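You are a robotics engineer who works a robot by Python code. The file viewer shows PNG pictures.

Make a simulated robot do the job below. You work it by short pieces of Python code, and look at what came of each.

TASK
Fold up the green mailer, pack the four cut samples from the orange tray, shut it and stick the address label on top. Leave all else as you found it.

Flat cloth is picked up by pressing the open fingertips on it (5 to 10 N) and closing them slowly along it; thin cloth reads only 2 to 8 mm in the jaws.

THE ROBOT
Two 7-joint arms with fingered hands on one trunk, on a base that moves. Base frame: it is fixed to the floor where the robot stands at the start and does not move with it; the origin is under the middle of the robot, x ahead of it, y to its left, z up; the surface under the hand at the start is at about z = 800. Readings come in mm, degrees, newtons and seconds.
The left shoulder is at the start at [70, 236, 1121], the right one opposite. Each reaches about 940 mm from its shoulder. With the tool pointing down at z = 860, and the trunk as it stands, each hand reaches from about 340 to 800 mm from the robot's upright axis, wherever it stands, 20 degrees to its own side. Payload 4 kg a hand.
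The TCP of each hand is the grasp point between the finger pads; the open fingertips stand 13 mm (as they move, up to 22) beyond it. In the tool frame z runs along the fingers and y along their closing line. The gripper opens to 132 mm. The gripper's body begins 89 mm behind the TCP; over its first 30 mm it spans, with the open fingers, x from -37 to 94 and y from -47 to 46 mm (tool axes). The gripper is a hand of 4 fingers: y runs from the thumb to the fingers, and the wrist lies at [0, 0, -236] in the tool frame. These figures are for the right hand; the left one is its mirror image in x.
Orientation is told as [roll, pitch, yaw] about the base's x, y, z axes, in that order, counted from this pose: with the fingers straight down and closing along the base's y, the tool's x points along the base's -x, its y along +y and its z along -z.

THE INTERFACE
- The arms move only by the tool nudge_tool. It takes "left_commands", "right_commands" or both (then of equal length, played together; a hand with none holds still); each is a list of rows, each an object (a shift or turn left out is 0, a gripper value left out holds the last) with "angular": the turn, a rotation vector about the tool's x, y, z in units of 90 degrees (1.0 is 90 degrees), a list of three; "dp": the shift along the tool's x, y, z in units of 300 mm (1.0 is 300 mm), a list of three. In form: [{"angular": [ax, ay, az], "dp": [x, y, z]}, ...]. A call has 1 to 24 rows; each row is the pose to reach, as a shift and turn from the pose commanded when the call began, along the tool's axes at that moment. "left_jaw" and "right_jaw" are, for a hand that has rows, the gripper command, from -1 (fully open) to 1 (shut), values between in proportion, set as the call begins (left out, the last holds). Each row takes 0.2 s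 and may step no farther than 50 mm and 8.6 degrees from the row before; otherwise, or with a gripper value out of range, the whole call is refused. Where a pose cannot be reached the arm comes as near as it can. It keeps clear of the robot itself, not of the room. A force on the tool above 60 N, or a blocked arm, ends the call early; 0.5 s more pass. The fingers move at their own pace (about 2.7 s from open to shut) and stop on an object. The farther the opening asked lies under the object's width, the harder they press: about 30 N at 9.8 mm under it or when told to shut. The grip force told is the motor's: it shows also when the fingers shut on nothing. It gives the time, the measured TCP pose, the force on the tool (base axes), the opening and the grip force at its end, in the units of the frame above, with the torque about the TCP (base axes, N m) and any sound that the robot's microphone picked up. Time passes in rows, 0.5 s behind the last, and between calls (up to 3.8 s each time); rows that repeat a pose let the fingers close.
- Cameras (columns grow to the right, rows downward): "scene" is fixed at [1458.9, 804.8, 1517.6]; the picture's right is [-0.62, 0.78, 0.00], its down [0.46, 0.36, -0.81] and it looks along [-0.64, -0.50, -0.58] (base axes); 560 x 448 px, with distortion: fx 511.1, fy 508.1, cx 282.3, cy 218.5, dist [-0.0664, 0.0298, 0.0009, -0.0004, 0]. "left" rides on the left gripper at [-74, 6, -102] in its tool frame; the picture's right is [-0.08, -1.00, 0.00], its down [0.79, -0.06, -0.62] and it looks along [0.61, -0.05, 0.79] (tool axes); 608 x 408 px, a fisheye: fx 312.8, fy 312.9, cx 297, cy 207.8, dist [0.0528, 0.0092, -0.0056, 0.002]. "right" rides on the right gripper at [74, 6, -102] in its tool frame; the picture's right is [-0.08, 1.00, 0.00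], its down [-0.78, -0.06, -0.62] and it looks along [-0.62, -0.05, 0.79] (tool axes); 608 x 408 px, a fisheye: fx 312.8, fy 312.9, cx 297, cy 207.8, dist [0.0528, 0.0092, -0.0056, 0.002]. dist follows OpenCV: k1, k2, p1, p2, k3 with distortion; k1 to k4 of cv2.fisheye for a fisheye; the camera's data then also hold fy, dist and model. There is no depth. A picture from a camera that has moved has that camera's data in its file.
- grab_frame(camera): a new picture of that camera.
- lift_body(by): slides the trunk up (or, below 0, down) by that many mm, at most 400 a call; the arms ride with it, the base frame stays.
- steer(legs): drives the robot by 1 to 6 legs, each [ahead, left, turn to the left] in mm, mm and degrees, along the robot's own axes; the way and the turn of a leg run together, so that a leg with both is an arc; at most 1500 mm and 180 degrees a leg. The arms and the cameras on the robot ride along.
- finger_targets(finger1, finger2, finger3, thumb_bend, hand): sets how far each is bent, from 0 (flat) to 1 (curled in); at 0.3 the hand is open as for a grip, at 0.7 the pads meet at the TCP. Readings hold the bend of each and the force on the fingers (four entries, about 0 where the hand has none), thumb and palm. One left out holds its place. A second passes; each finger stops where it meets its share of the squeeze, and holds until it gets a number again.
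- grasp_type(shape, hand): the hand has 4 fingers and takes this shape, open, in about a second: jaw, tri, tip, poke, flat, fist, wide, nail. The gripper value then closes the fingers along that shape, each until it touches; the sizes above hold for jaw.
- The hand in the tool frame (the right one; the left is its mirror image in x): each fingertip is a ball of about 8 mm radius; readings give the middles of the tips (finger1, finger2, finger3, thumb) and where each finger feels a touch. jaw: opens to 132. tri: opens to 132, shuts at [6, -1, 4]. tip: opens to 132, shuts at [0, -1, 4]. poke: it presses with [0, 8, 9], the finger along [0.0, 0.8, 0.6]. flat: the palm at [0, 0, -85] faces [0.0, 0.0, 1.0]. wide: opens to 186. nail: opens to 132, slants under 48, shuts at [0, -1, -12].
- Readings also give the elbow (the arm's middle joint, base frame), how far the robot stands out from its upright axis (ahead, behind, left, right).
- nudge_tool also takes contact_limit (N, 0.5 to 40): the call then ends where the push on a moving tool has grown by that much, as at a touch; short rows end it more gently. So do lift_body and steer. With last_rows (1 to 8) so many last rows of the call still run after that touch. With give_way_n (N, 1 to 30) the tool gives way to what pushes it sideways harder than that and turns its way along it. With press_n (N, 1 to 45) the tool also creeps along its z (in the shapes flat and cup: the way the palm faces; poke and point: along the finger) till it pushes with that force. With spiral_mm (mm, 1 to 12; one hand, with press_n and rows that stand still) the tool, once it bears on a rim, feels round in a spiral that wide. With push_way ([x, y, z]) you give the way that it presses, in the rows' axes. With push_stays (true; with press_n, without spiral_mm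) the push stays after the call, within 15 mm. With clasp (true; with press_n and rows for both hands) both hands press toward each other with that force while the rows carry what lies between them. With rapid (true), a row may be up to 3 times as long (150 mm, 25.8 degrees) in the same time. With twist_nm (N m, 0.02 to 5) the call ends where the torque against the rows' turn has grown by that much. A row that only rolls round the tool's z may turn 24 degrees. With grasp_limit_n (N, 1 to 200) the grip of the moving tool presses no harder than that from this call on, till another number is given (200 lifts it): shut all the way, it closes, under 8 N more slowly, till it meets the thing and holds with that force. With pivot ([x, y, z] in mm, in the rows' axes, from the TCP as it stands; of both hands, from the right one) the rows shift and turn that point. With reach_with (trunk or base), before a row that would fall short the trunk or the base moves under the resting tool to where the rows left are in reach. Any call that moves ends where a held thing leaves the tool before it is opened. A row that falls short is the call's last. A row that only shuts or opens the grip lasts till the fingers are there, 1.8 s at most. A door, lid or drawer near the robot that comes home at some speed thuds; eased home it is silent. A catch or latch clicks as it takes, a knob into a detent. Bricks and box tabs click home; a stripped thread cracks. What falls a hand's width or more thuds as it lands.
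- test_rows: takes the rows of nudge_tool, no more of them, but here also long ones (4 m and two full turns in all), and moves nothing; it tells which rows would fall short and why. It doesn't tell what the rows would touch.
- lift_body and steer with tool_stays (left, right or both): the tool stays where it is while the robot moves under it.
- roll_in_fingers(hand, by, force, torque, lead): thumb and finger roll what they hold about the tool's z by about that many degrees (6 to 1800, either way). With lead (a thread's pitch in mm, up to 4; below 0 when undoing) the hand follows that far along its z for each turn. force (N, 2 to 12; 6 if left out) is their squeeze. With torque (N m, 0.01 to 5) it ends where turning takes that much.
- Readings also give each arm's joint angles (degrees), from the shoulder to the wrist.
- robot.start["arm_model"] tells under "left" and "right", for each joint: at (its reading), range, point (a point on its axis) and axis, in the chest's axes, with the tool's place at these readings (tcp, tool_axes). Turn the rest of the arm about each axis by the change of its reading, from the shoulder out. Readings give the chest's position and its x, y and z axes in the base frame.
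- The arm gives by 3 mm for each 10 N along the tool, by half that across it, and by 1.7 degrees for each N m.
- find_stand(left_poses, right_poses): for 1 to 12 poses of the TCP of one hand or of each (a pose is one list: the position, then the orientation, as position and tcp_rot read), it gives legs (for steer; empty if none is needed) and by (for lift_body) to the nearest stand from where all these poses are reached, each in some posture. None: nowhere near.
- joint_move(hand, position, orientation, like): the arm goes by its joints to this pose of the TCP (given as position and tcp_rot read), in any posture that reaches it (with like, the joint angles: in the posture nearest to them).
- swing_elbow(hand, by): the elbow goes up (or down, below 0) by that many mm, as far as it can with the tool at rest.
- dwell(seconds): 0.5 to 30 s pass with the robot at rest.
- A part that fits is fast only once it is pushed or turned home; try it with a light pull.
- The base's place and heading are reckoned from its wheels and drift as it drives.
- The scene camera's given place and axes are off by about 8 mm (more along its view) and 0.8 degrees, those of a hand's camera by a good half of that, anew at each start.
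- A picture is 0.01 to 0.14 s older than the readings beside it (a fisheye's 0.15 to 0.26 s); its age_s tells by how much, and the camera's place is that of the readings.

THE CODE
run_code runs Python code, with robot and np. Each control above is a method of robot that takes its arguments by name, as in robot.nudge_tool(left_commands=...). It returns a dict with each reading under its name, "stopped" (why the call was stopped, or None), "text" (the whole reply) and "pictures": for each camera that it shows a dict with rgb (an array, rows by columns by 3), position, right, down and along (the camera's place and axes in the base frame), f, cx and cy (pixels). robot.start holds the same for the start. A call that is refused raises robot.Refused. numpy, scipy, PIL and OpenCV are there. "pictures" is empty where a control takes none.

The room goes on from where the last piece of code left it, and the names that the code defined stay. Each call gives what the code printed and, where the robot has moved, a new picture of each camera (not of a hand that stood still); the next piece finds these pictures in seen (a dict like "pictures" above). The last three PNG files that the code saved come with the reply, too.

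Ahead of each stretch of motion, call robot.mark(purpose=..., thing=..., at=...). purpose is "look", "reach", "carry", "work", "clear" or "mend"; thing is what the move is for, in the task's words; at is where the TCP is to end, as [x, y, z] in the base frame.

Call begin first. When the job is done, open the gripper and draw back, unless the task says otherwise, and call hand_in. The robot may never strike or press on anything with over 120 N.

Request:
begin()

```text
The code runs in /workdir/runs/start0.
time: 0.0
left_position: [441.4, 203.6, 1101.4]
left_tcp_rot: [0.1, 0.2, 0.0]
left_wrist_force: [-0.2, 0.3, 0.0]
left_moment: [0.0, -0.02, 0.01]
left_gripper_width: 131.8
left_gripper_force: 0.0
left_shape: jaw
left_bend: [0.3, 0.3, 0.3, 0.3]
left_finger forces: [0.0, 0.0, 0.0, 0.1, 0.1, 0.0]
left_fingertips: [[-23.0, 74.6, 4.8], [0.4, 73.8, 5.2], [22.6, 73.5, 5.2], [-0.5, -76.0, 3.9]]
left_joint angles: [153.7, 33.8, -121.7, 109.5, -83.7, 49.9, -116.5]
left_elbow: [218.4, 404.2, 1385.2]
right_position: [517.7, -211.0, 1009.7]
right_tcp_rot: [-0.1, 0.2, 0.0]
right_wrist_force: [0.2, 0.0, 0.1]
right_moment: [-0.01, 0.0, -0.02]
right_gripper_width: 131.6
right_gripper_force: 0.1
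right_shape: jaw
right_bend: [0.3, 0.3, 0.3, 0.3]
right_finger forces: [0.0, 0.0, 0.0, 0.1, 0.0, 0.1]
right_fingertips: [[22.2, 73.9, 4.9], [0.6, 74.8, 4.7], [-23.1, 74.1, 5.3], [-0.4, -75.3, 4.1]]
right_joint angles: [133.6, 34.4, -117.0, 100.9, -83.7, 34.1, 59.9]
right_elbow: [300.1, -409.0, 1317.9]
trunk travel left (down, up): [-600.0, 340.0]
robot x, y, heading: [-0.9, -0.2, 0.2]
stands out: [572.0, 288.0, 485.0, 489.0]
chest position: [4.1, -0.6, 1120.7]
chest axes: [[1.0, 0.0, -0.0032], [0.0, 1.0, 0.0], [0.0032, 0.0, 1.0]]
at 0 s; pictures: scene, right, left
```

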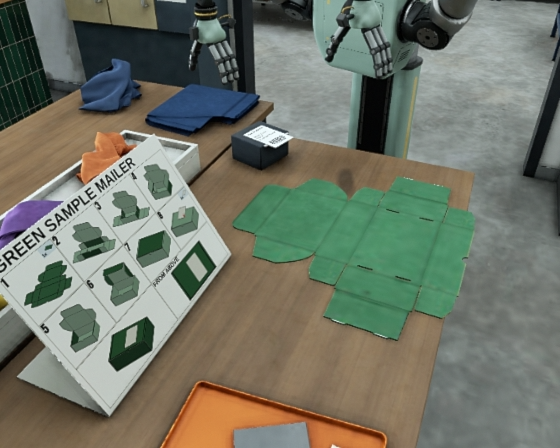

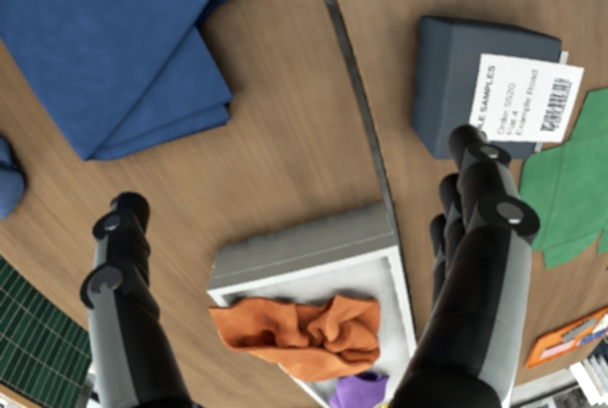

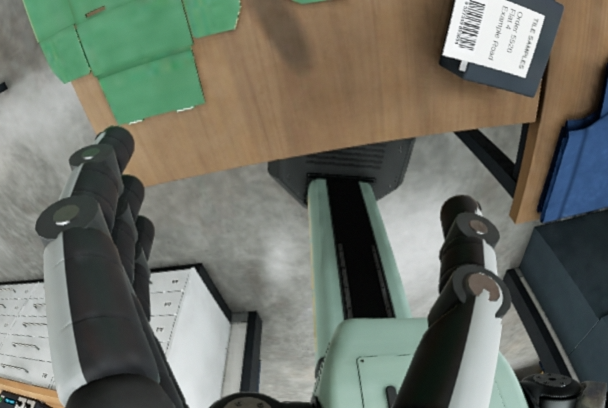

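```python
import numpy as np, cv2
from PIL import Image
print(robot.start.keys())
P=robot.start['pictures']
for k,v in P.items():
    print(k,{a:(b if a!='rgb' else b.shape) for a,b in v.items()})
print(robot.start['arm_model'])
im=Image.fromarray(P['scene']['rgb'])
im.resize((1680,1344),Image.LANCZOS).save('scene3.png')
im.crop((0,120,250,430)).resize((1250,1550),Image.LANCZOS).save('card.png')
im.crop((220,160,490,350)).resize((1620,1140),Image.LANCZOS).save('box.png')
print([m for m in dir(robot) if not m.startswith('_')])
```

```text
dict_keys(['stopped', 'text', 'time', 'left_position', 'left_tcp_rot', 'left_wrist_force', 'left_moment', 'left_gripper_width', 'left_gripper_force', 'left_shape', 'left_bend', 'left_finger forces', 'left_fingertips', 'left_joint angles', 'left_elbow', 'right_position', 'right_tcp_rot', 'right_wrist_force', 'right_moment', 'right_gripper_width', 'right_gripper_force', 'right_shape', 'right_bend', 'right_finger forces', 'right_fingertips', 'right_joint angles', 'right_elbow', 'trunk travel left (down, up)', 'robot x, y, heading', 'stands out', 'chest position', 'chest axes', 'pictures', 'arm_model'])
scene {'position': array([1458.9,  804.8, 1517.6]), 'right': array([-0.6203,  0.7844,  0.    ]), 'down': array([ 0.4581,  0.3622, -0.8118]), 'along': array([-0.6367, -0.5035, -0.584 ]), 'f': 511.1, 'cx': 282.3, 'cy': 218.5, 'fy': 508.1, 'dist': array([-0.0664,  0.0298,  0.0009, -0.0004,  0.    ]), 'model': 'radial', 'age_s': 0.122, 'rgb': (448, 560, 3)}
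right {'position': array([ 444.1, -204.7, 1109.4]), 'right': array([0.0782, 0.997 , 0.    ]), 'down': array([ 0.7854, -0.0616,  0.6159]), 'along': array([ 0.614 , -0.0482, -0.7878]), 'f': 312.8, 'cx': 297.0, 'cy': 207.8, 'fy': 312.9, 'dist': array([ 0.0528,  0.0092, -0.0056,  0.002 ]), 'model': 'fisheye', 'age_s': 0.17, 'rgb': (408, 608, 3)}
left {'position': array([ 513.1,  208.3, 1204.1]), 'right': array([ 7.71e-02, -9.97e-01, -5.00e-04]), 'down': array([-0.7842, -0.0609,  0.6174]), 'along': array([-0.6156, -0.0473, -0.7866]), 'f': 312.8, 'cx': 297.0, 'cy': 207.8, 'fy': 312.9, 'dist': array([ 0.0528,  0.0092, -0.0056,  0.002 ]), 'model': 'fisheye', 'age_s': 0.167, 'rgb': (408, 608, 3)}
{'left': {'at': [153.66, 33.75, -121.72, 109.51, -83.72, 49.87, -116.47], 'range': [[-66.0, 170.0], [-23.0, 147.0], [-147.0, 147.0], [2.0, 144.0], [-84.0, 84.0], [-115.0, 115.0], [-172.0, 172.0]], 'point': [[66.4, 162.3, 0.5], [66.4, 235.5, 0.5], [104.6, 293.4, 78.3], [215.1, 406.3, 265.8], [378.4, 176.6, 270.9], [432.4, 203.4, 220.6], [432.7, 203.4, 165.6]], 'axis': [[0.0, -1.0, 0.0], [-0.8976, 0.0, 0.4408], [-0.3665, -0.5556, -0.7463], [0.6348, 0.4372, -0.6371], [-0.5726, -0.2875, -0.7678], [-0.4463, 0.8949, -0.0022], [-0.0054, -0.0002, 1.0]], 'slides': [False, False, False, False, False, False, False], 'tcp': [433.7, 203.4, -15.8], 'tool_axes': [[-1.0, -0.0006, -0.0054], [-0.0006, 1.0, 0.0002], [0.0054, 0.0002, -1.0]]}, 'right': {'at': [133.6, 34.42, -117.01, 100.93, -83.71, 34.08, 59.89], 'range': [[-66.0, 170.0], [-23.0, 147.0], [-147.0, 147.0], [2.0, 144.0], [-84.0, 84.0], [-115.0, 115.0], [-172.0, 172.0]], 'point': [[66.4, -162.3, 0.5], [66.4, -235.5, 0.5], [128.5, -294.4, 60.0], [294.6, -408.8, 199.4], [471.8, -189.6, 192.4], [510.2, -211.7, 127.6], [510.4, -211.7, 72.6]], 'axis':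 [[0.0, -1.0, 0.0], [0.6919, 0.0, -0.722], [0.5956, -0.5652, 0.5708], [-0.4311, 0.3747, 0.8208], [0.7133, -0.4155, 0.5643], [0.502, 0.8649, 0.0022], [0.0053, -0.0004, -1.0]], 'slides': [False, False, False, False, False, False, False], 'tcp': [511.4, -211.8, -108.7], 'tool_axes': [[-1.0, 0.0005, -0.0053], [0.0005, 1.0, -0.0004], [0.0053, -0.0004, -1.0]]}}
['Refused', 'start']
at 0 s; pictures: scene3.png, card.png, box.png
```

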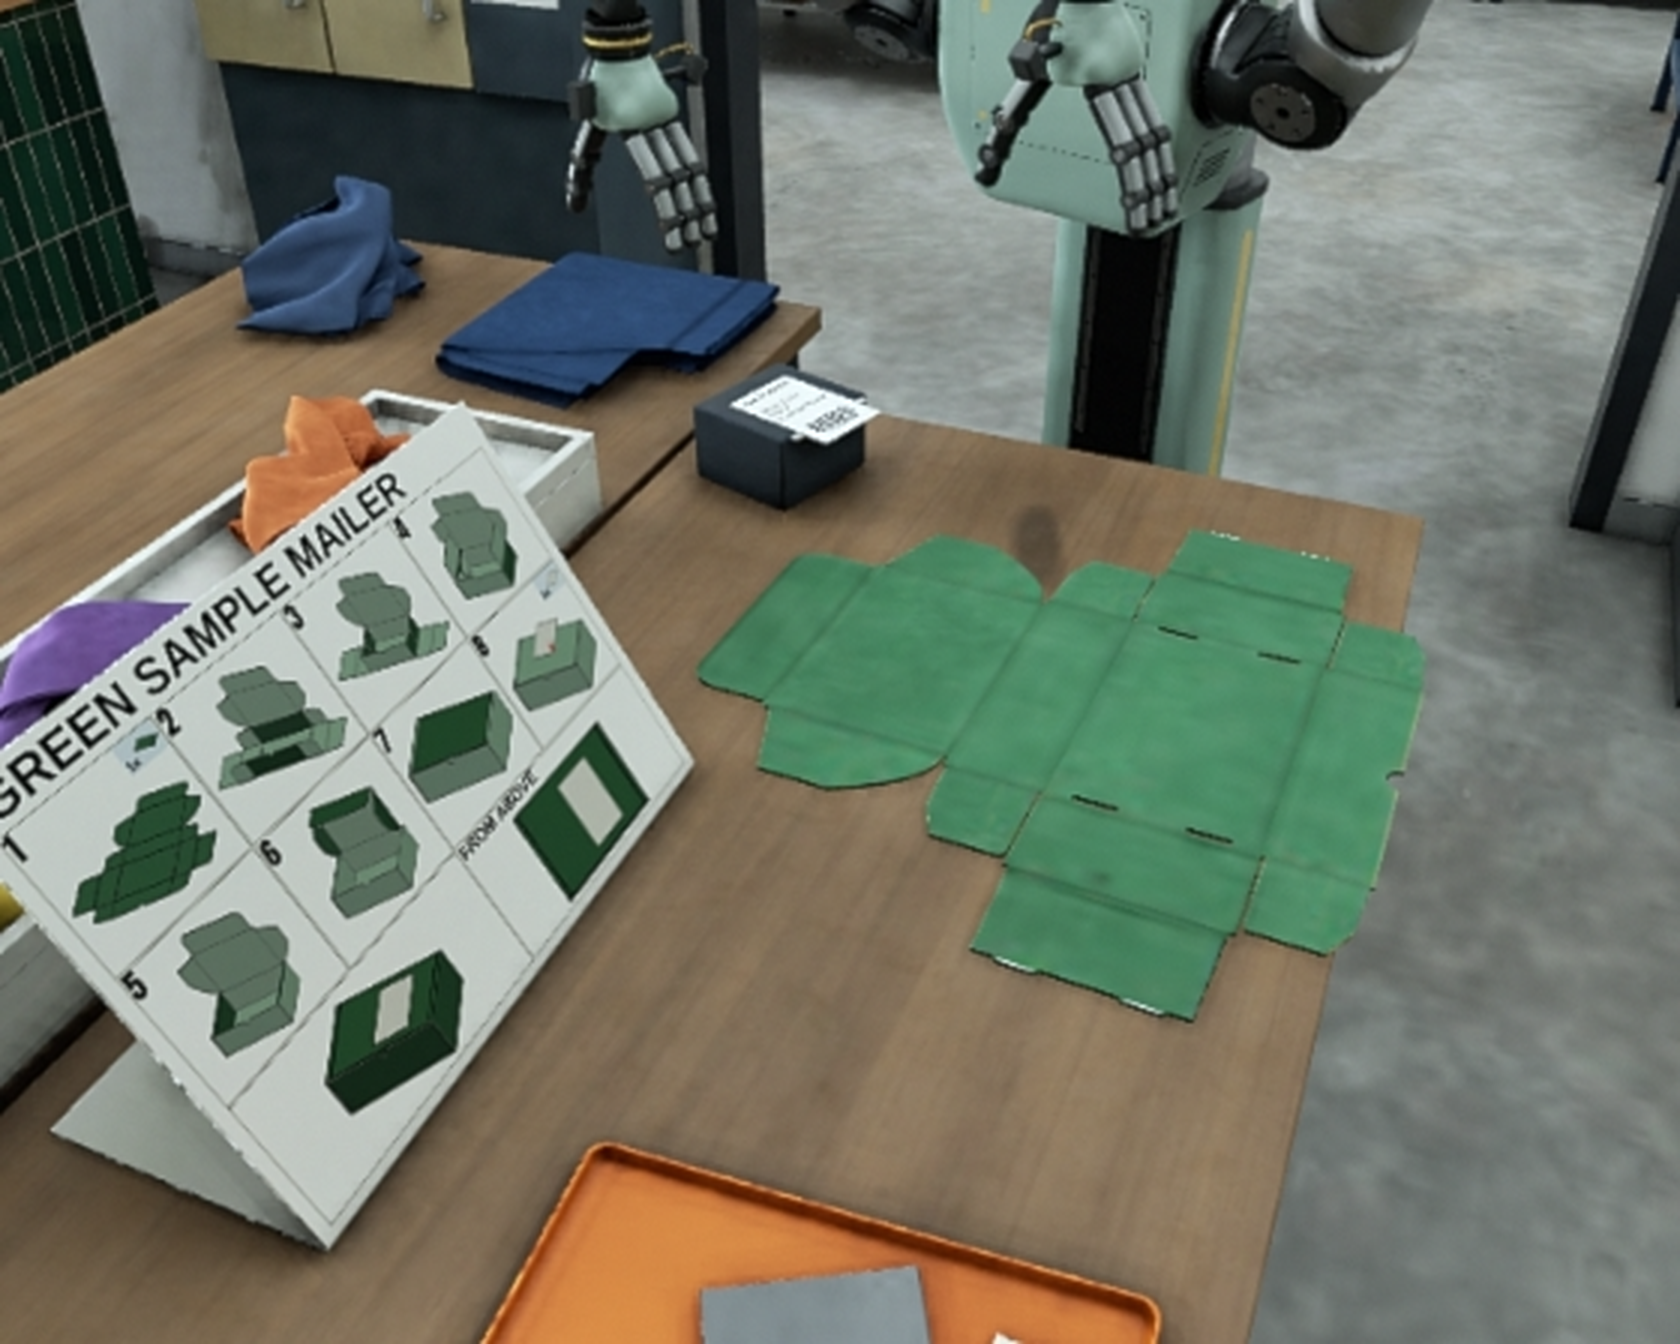

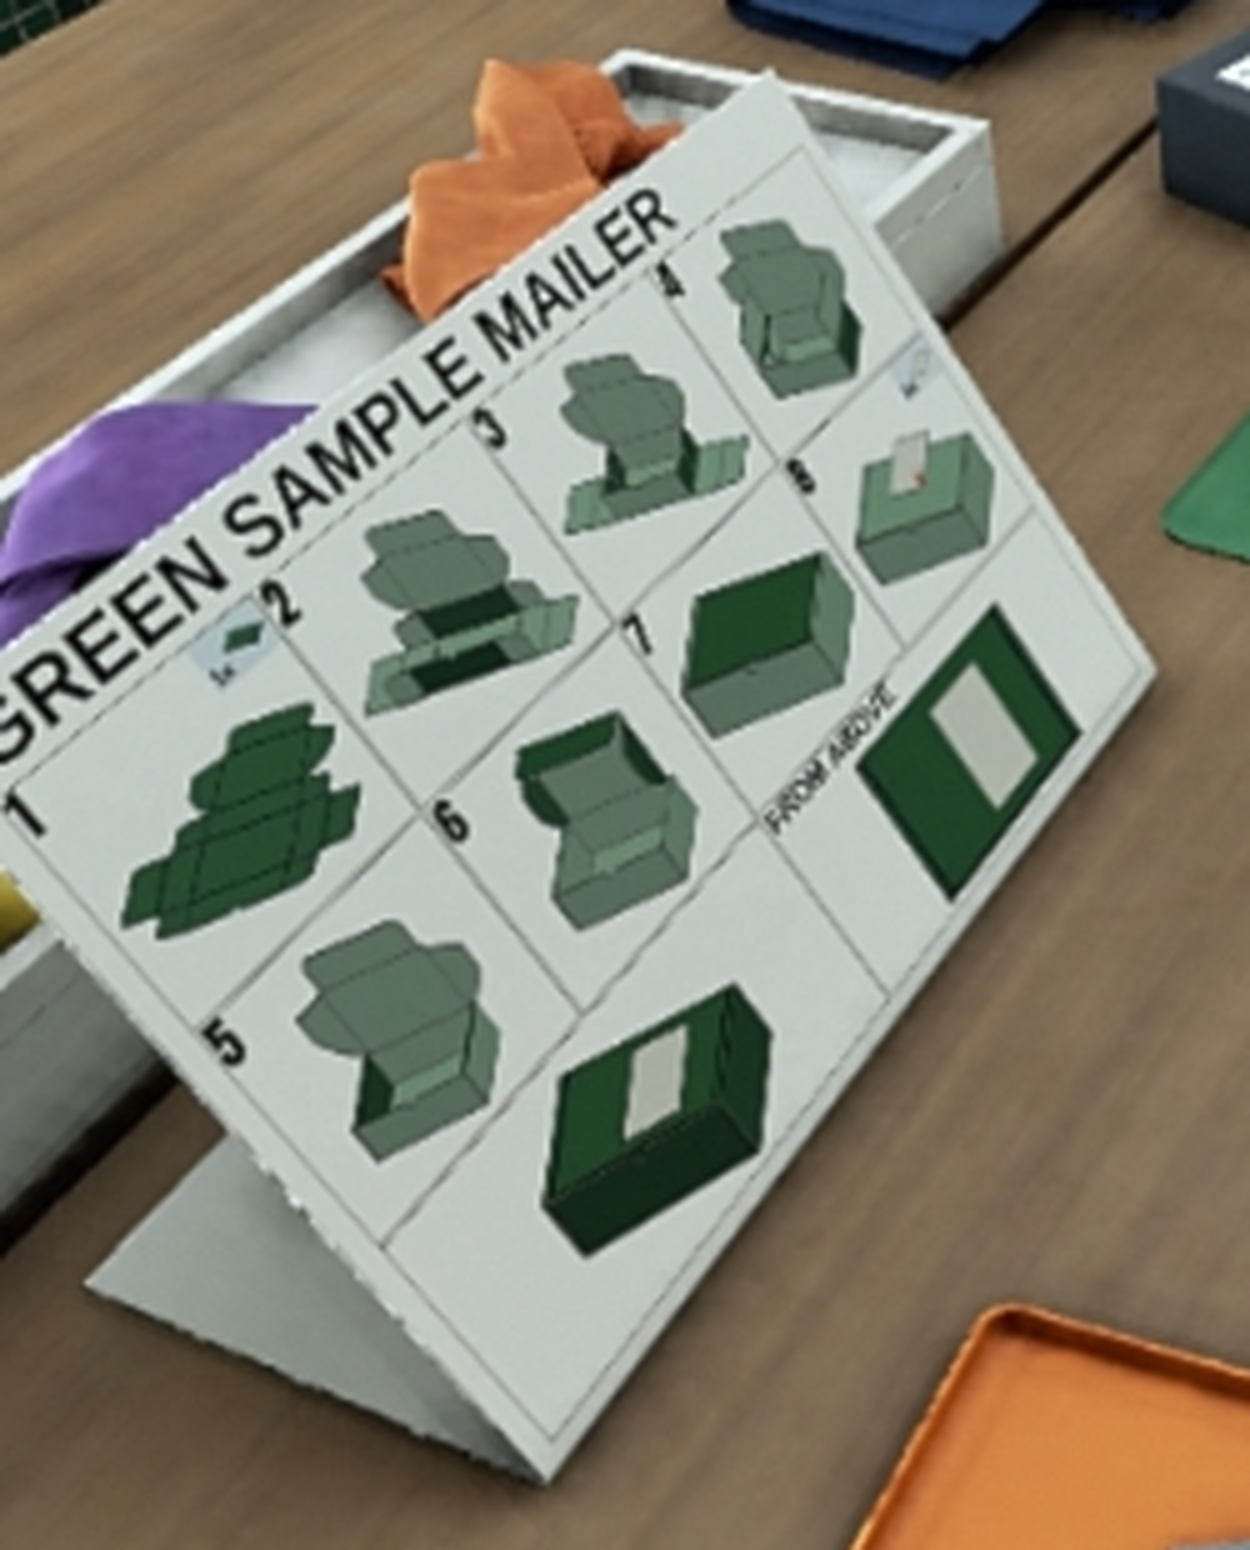

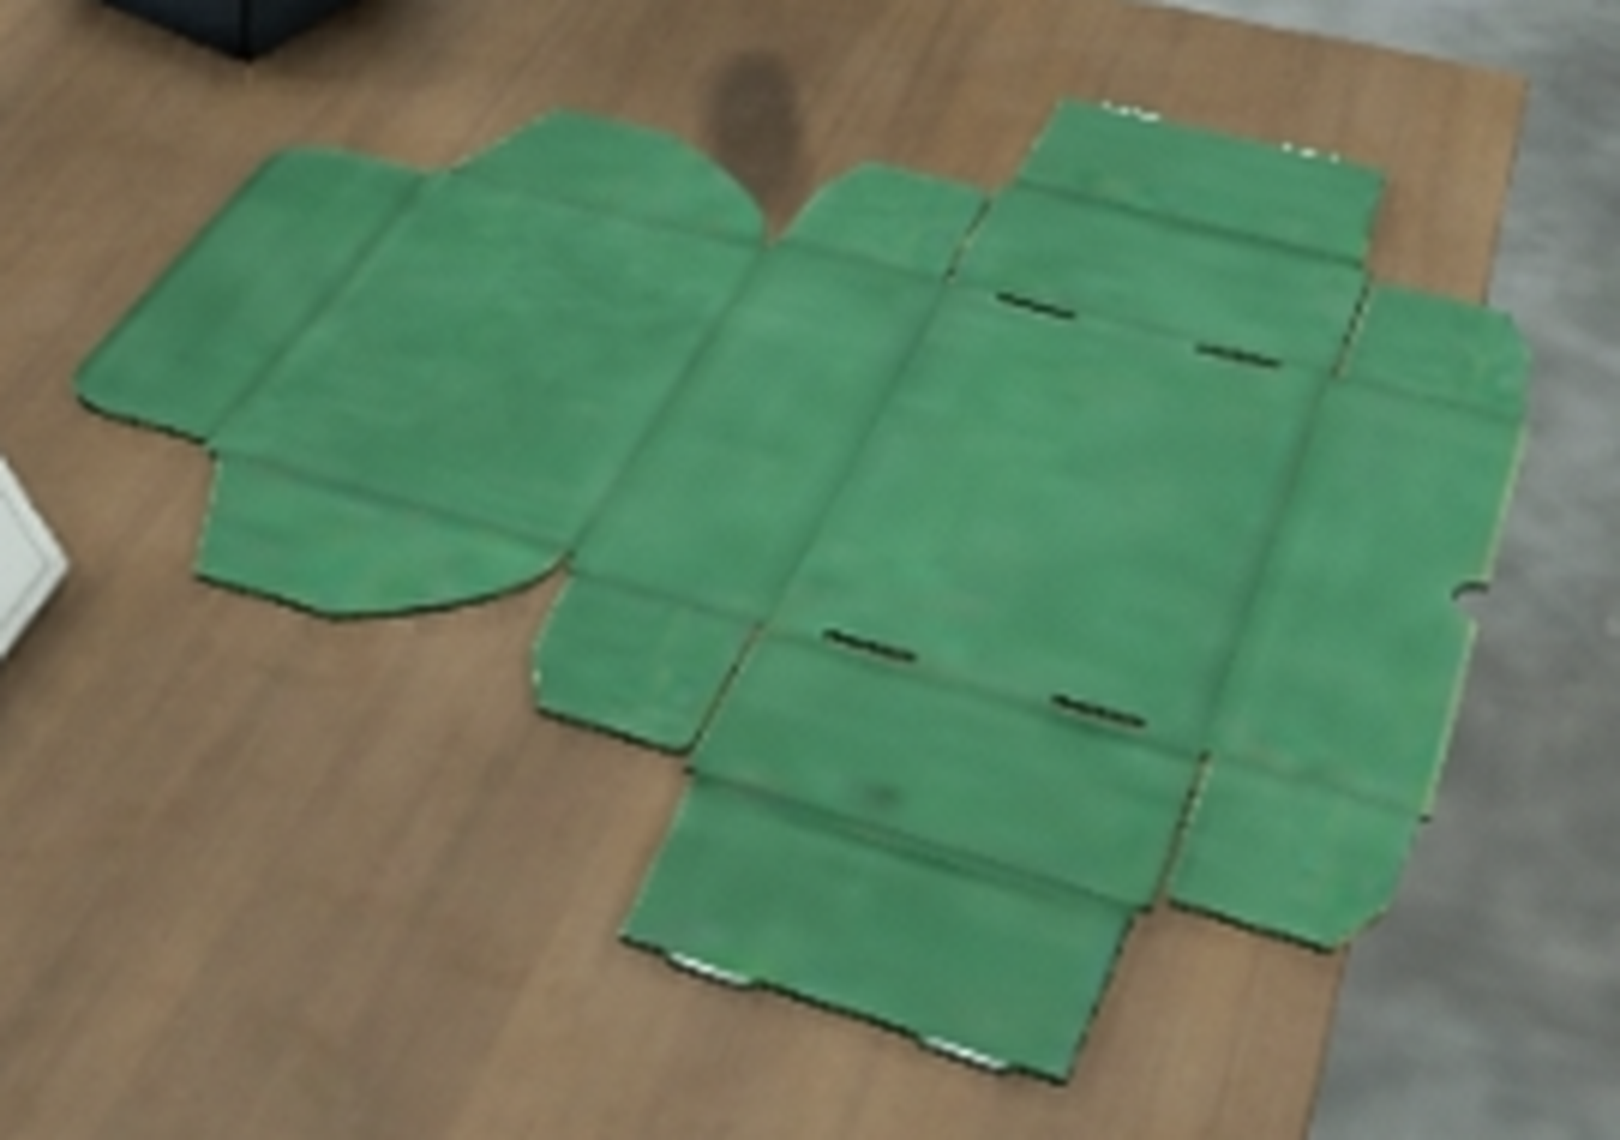

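```python
import numpy as np, cv2
from PIL import Image, ImageDraw
from scipy.spatial.transform import Rotation as Rot
np.set_printoptions(precision=1,suppress=True,linewidth=160)
def camR(c): 
    R=np.array([c['right'],c['down'],c['along']],float)
    u,s,vt=np.linalg.svd(R); return u@vt
def proj(c,X):
    X=np.asarray(X,float); sh=X.shape[:-1]; X=X.reshape(-1,3)
    p=(X-c['position'])@camR(c).T
    d=c['dist']
    if c['model']=='fisheye':
        r=np.hypot(p[:,0],p[:,1]); th=np.arctan2(r,p[:,2])
        td=th*(1+d[0]*th**2+d[1]*th**4+d[2]*th**6+d[3]*th**8)
        s=td/np.maximum(r,1e-9); x=p[:,0]*s; y=p[:,1]*s
    else:
        a=p[:,0]/p[:,2]; b=p[:,1]/p[:,2]; r2=a*a+b*b
        k=1+d[0]*r2+d[1]*r2**2+d[4]*r2**3
        x=a*k+2*d[2]*a*b+d[3]*(r2+2*a*a); y=b*k+d[2]*(r2+2*b*b)+2*d[3]*a*b
    return np.stack([x*c['f']+c['cx'],y*c['fy']+c['cy']],-1).reshape(sh+(2,))
def ray(c,uv):
    uv=np.asarray(uv,float).reshape(-1,2)
    x=(uv[:,0]-c['cx'])/c['f']; y=(uv[:,1]-c['cy'])/c['fy']; d=c['dist']
    if c['model']=='fisheye':
        td=np.hypot(x,y); th=td.copy()
        for i in range(30):
            f=th*(1+d[0]*th**2+d[1]*th**4+d[2]*th**6+d[3]*th**8)-td
            df=1+3*d[0]*th**2+5*d[1]*th**4+7*d[2]*th**6+9*d[3]*th**8
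            th-=f/df
        s=np.sin(th)/np.maximum(td,1e-9); v=np.stack([x*s,y*s,np.cos(th)],-1)
    else:
        K=np.array([[c['f'],0,c['cx']],[0,c['fy'],c['cy']],[0,0,1]])
        n=cv2.undistortPoints(uv.reshape(-1,1,2),K,np.array(d)).reshape(-1,2)
        v=np.c_[n,np.ones(len(n))]; v/=np.linalg.norm(v,axis=1)[:,None]
    return v@camR(c)
def onz(c,uv,z=800):
    v=ray(c,uv); t=(z-c['position'][2])/v[:,2]
    return np.squeeze(c['position']+v*t[:,None])
def topdown(c,x0,x1,y0,y1,z=800,s=2,grid=50,name=None):
    # picture: columns = +x, rows = -y
    xs=np.arange(x0,x1,1/s); ys=np.arange(y1,y0,-1/s)
    X,Y=np.meshgrid(xs,ys); uv=proj(c,np.stack([X,Y,np.full_like(X,z)],-1)).astype(np.float32)
    im=cv2.remap(c['rgb'],uv[...,0],uv[...,1],cv2.INTER_CUBIC)
    im=np.ascontiguousarray(im)
    if grid:
        for gx in range(int(np.ceil(x0/grid))*grid,int(x1),grid):
            for gy in range(int(np.ceil(y0/grid))*grid,int(y1),grid):
                cv2.drawMarker(im,(int((gx-x0)*s),int((y1-gy)*s)),(255,255,0),cv2.MARKER_CROSS,7,1)
            cv2.putText(im,str(gx),(int((gx-x0)*s)-12,12),0,0.4,(255,255,0),1)
        for gy in range(int(np.ceil(y0/grid))*grid,int(y1),grid):
            cv2.putText(im,str(gy),(0,int((y1-gy)*s)+4),0,0.4,(255,255,0),1)
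    if name: Image.fromarray(im).save(name)
    return im
def grab(cam,n=1):
    acc=None
    for i in range(n):
        r=robot.grab_frame(camera=cam); c=r['pictures'][cam]
        acc=c['rgb'].astype(float) if acc is None else acc+c['rgb']
    c=dict(c); c['rgb']=(acc/n).round().astype(np.uint8); return c
S0=grab('scene',6); L0=grab('left',3); R0=grab('right',3)
topdown(S0,250,1400,-200,650,800,1.4,name='td_scene.png')
topdown(L0,250,700,-100,600,800,2,name='td_left.png')
topdown(R0,350,1500,-200,600,800,1.3,name='td_right.png')
```

```text
at 0 s; pictures: td_scene.png, td_left.png, td_right.png
```

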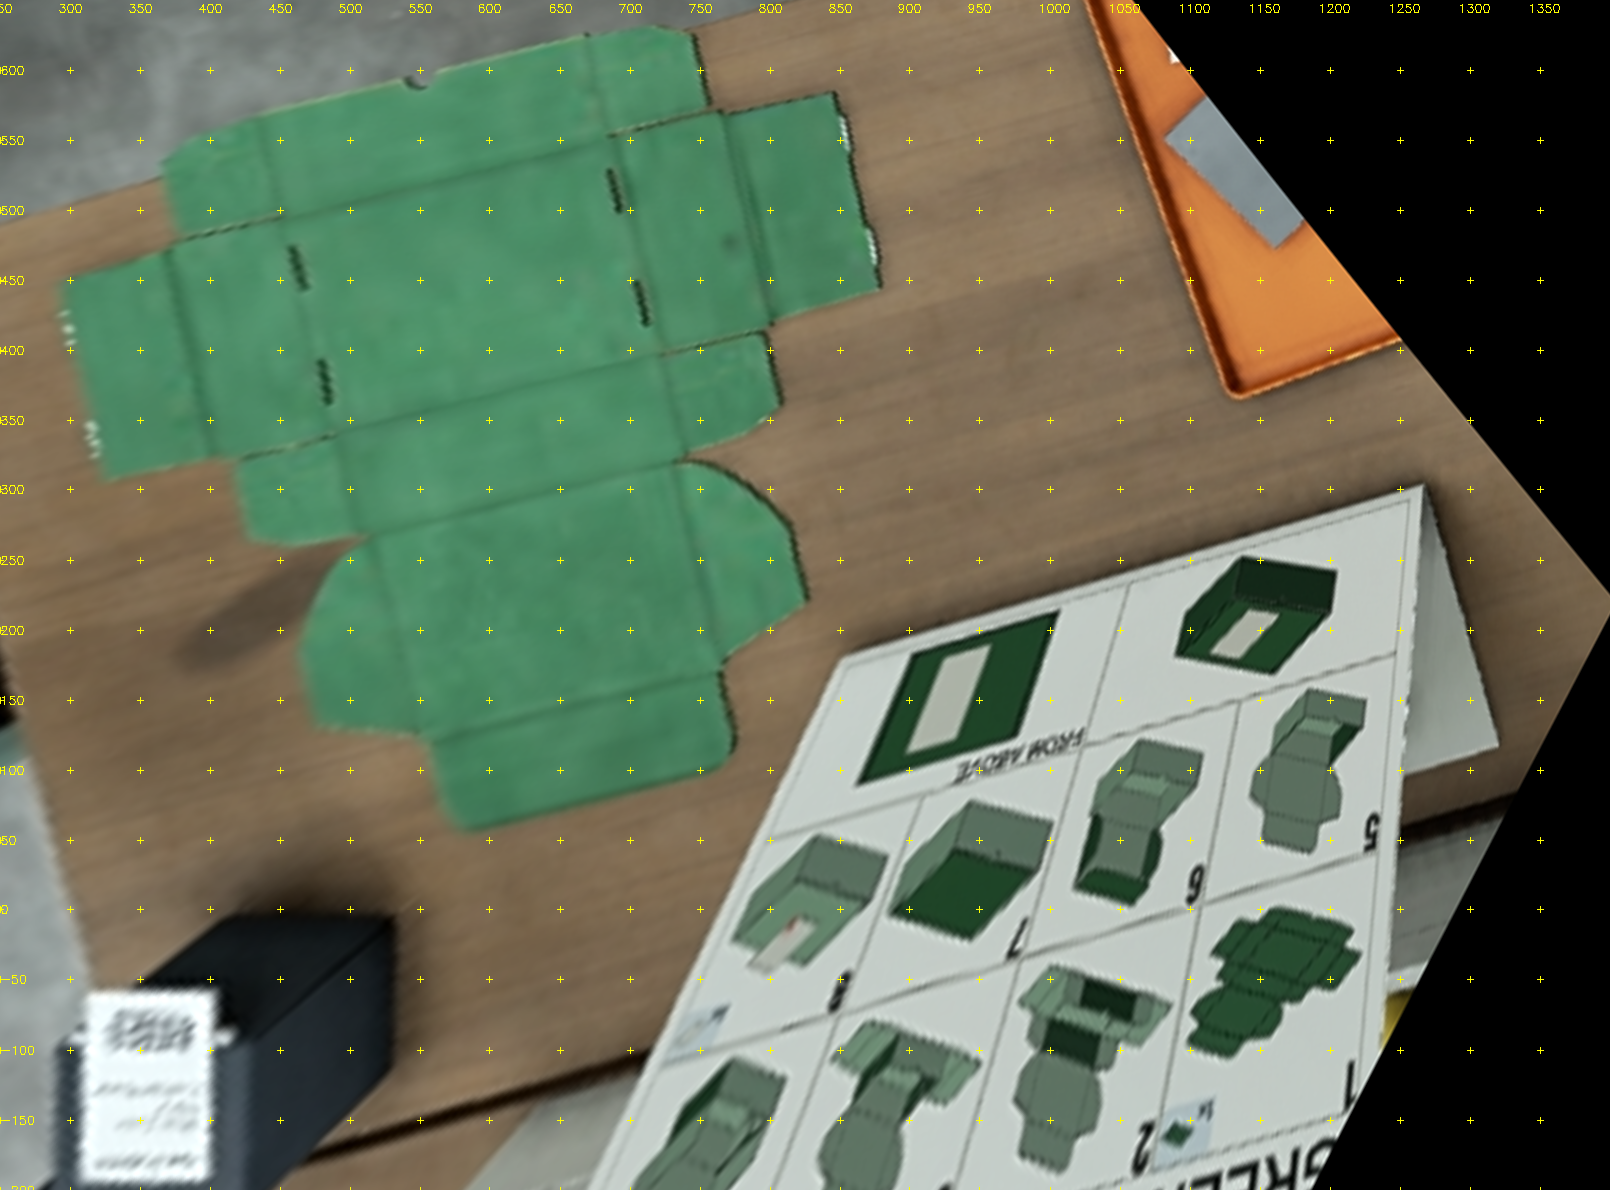

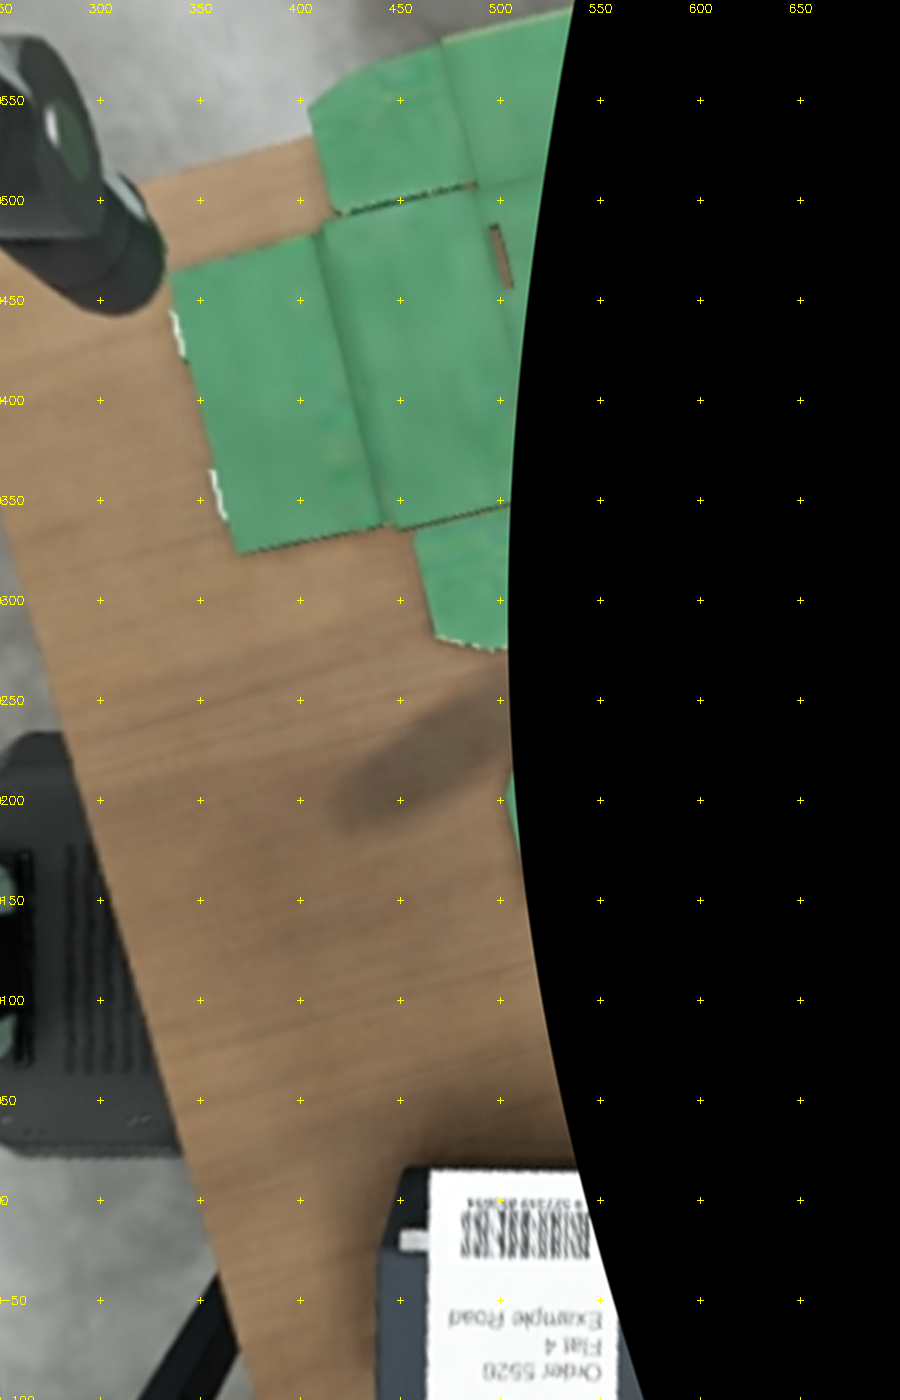

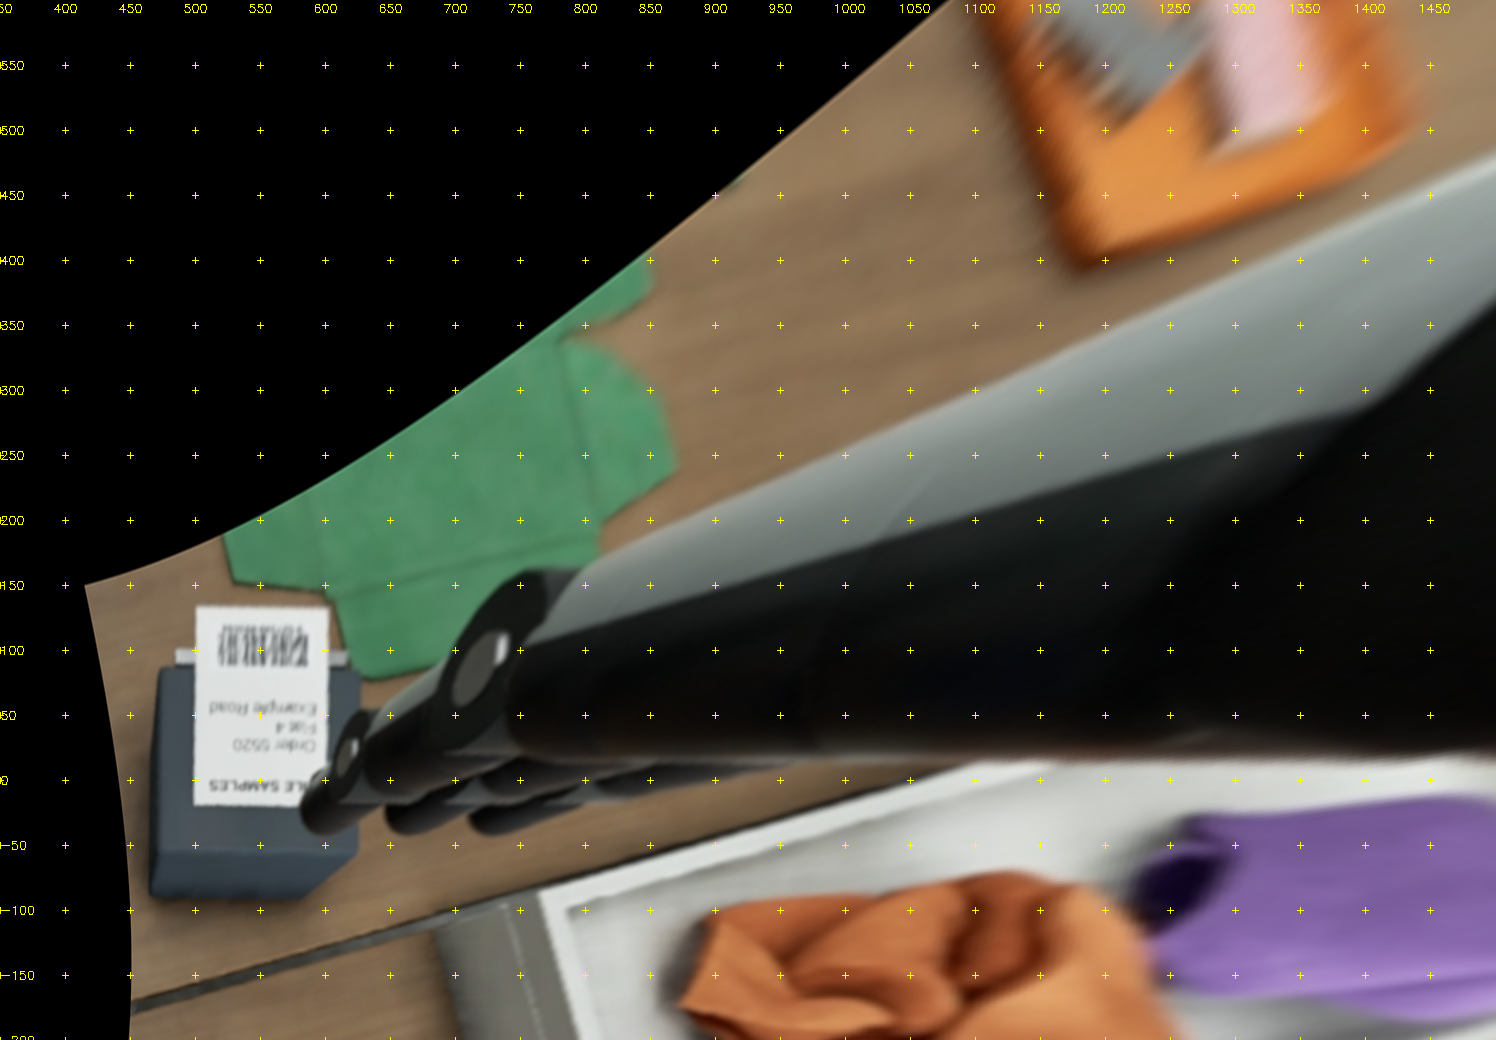

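```python
def zoom(c,u0,v0,u1,v1,s,name,pts=None,grid=10,gain=1.0):
    im=c['rgb'] if isinstance(c,dict) else c
    M=np.array([[s,0,-(u0)*s],[0,s,-(v0)*s]],float)
    z=cv2.warpAffine(im,M,(int((u1-u0)*s),int((v1-v0)*s)),flags=cv2.INTER_CUBIC)
    if gain!=1: z=(255*(z/255.)**(1/gain)).astype(np.uint8)
    z=np.ascontiguousarray(z)
    if grid:
        for u in range(int(np.ceil(u0/grid))*grid,int(u1),grid):
            cv2.line(z,(int((u-u0)*s),0),(int((u-u0)*s),6),(255,255,0),1)
            if (u//grid)%2==0: cv2.putText(z,str(u),(int((u-u0)*s)-12,18),0,0.4,(255,255,0),1)
        for v in range(int(np.ceil(v0/grid))*grid,int(v1),grid):
            cv2.line(z,(0,int((v-v0)*s)),(6,int((v-v0)*s)),(255,255,0),1)
            if (v//grid)%2==0: cv2.putText(z,str(v),(8,int((v-v0)*s)+4),0,0.4,(255,255,0),1)
    if pts is not None:
        for p in np.asarray(pts).reshape(-1,2):
            cv2.circle(z,(int((p[0]-u0)*s),int((p[1]-v0)*s)),3,(255,0,0),1)
    if name: Image.fromarray(z).save(name)
    return z
zoom(L0,0,0,260,150,5,'a.png')
zoom(R0,400,0,608,408,3,'b.png')
a=topdown(S0,-1500,1500,-500,2500,0,0.25,grid=250); b=topdown(L0,-1500,1500,-500,2500,0,0.25,grid=250)
Image.fromarray(np.hstack([a,b])).save('c.png')
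```

```text
at 0 s; pictures: a.png, b.png, c.png
```

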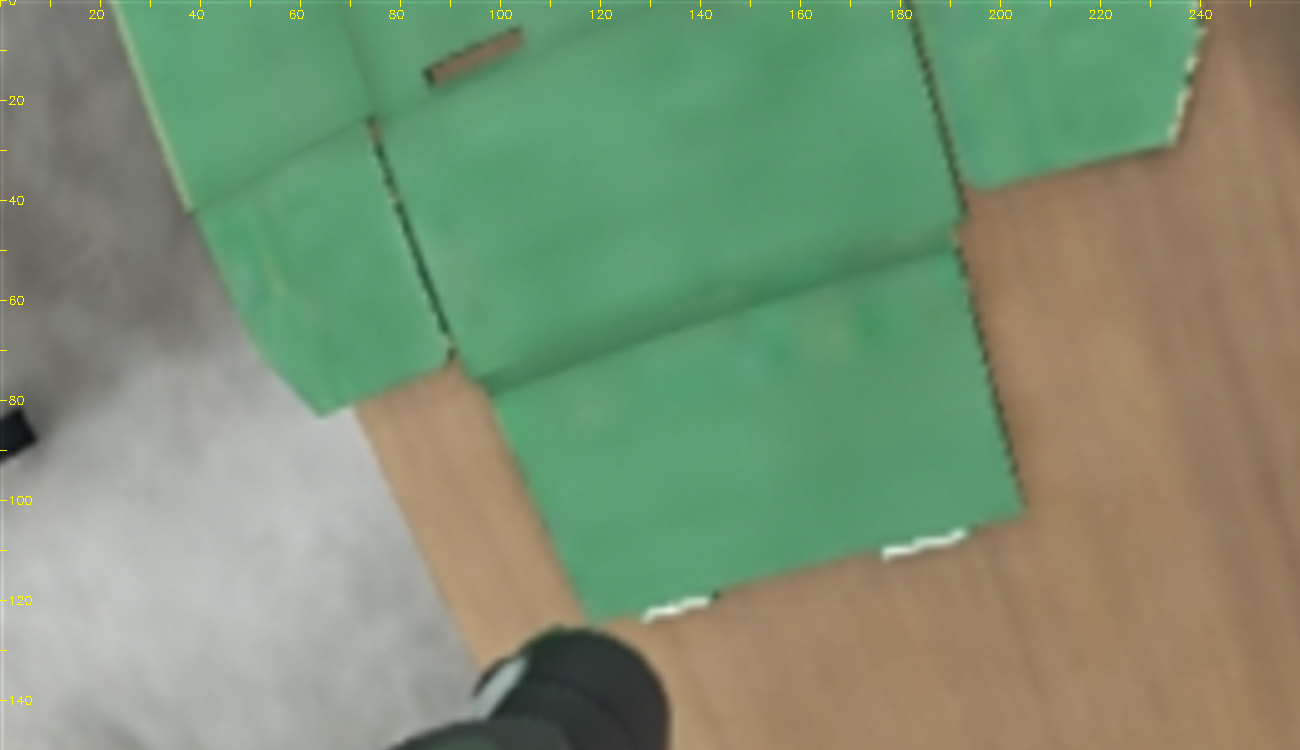

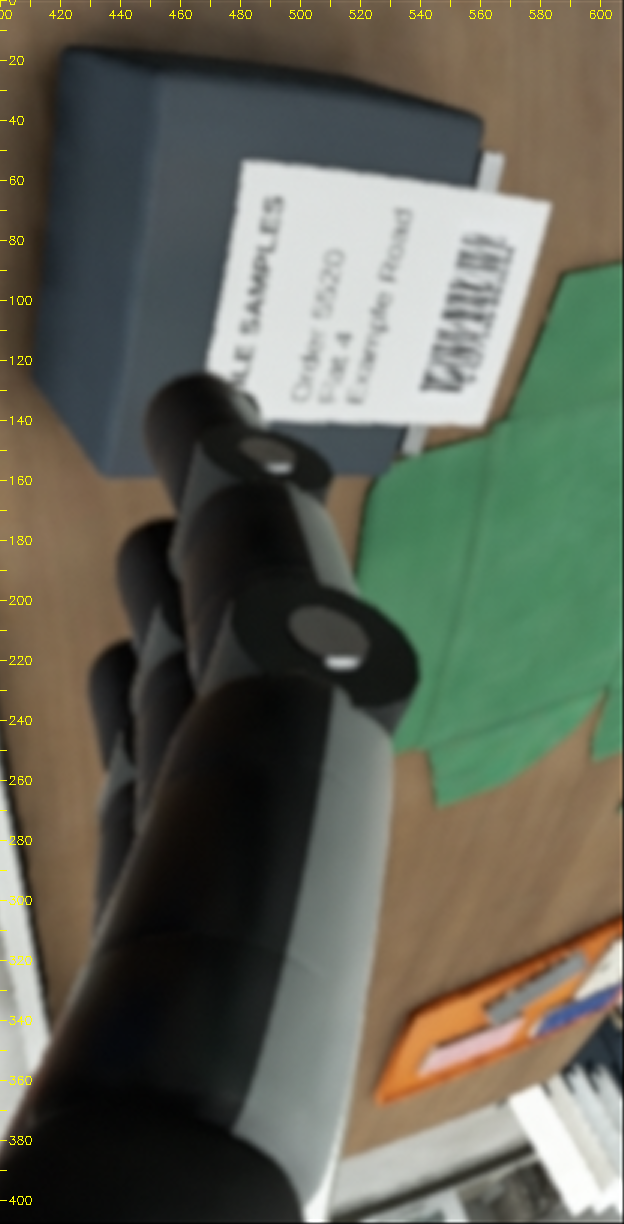

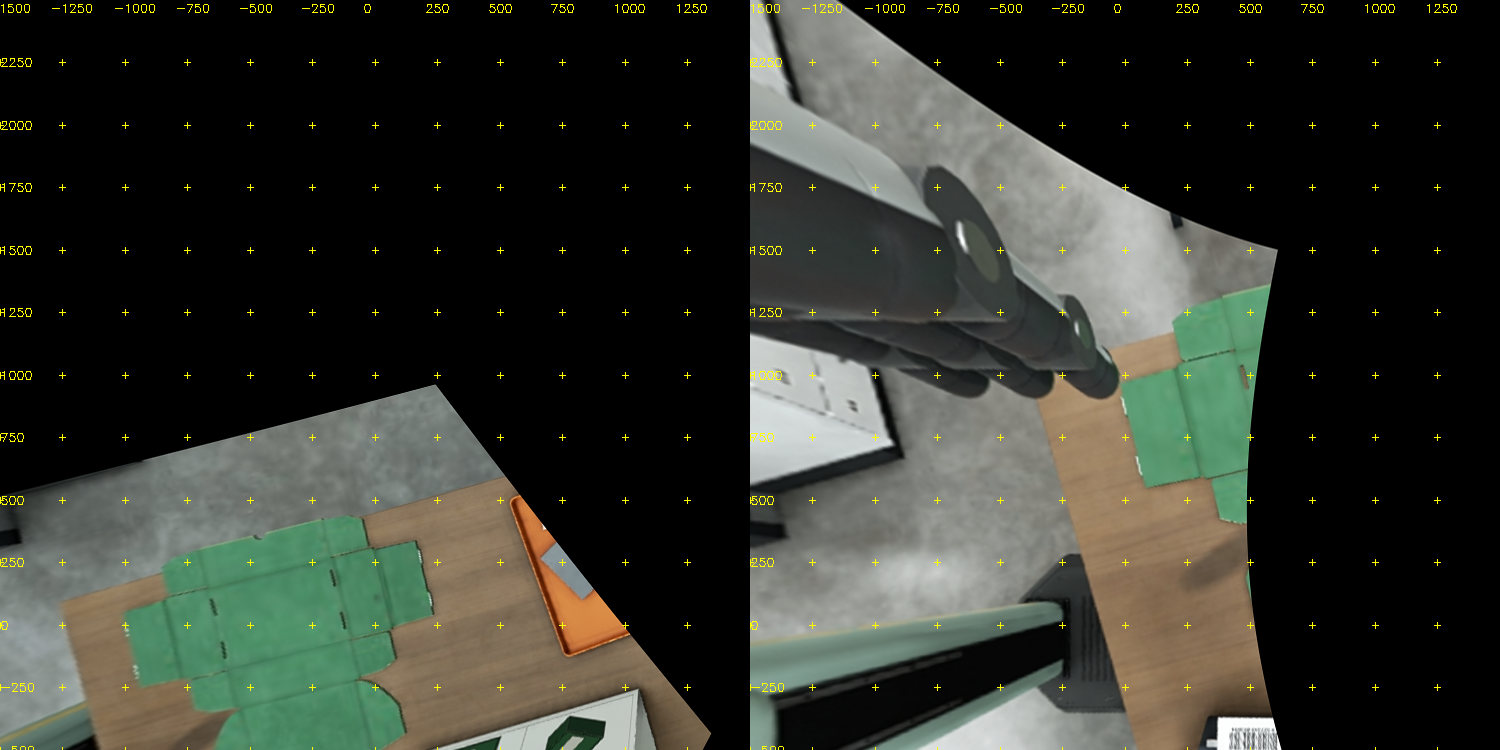

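```python
def Rtool(rpy):
    return Rot.from_euler('xyz',rpy,degrees=True).as_matrix()@np.diag([-1.,1,-1])
def tips(r,h):
    return np.array(r[h+'_position'])+np.array(r[h+'_fingertips'])@Rtool(r[h+'_tcp_rot']).T
st=robot.start
T=np.vstack([tips(st,'left'),tips(st,'right')])
print(proj(S0,T))
zoom(S0,175,0,410,100,6,'a.png',pts=proj(S0,T),gain=1.5)
zoom(S0,225,165,485,345,6,'b.png')
a=zoom(L0,60,100,200,270,4,None,pts=proj(L0,T[:4]),gain=2)
b=zoom(L0,410,170,530,340,4,None,pts=proj(L0,T[:4]),gain=2)
c=zoom(R0,70,160,170,330,4,None,pts=proj(R0,T[4:]),gain=2)
d=zoom(R0,410,110,530,280,4,None,pts=proj(R0,T[4:]),gain=2)
Image.fromarray(np.hstack([a,b,c,d])).save('c.png')
```

```text
[[372.7  84.2]
 [377.5  81.4]
 [382.2  78.7]
 [323.3  67.2]
 [230.5  85.1]
 [225.3  87.5]
 [219.   90.2]
 [186.9  75.5]]
at 0 s; pictures: a.png, b.png, c.png
```

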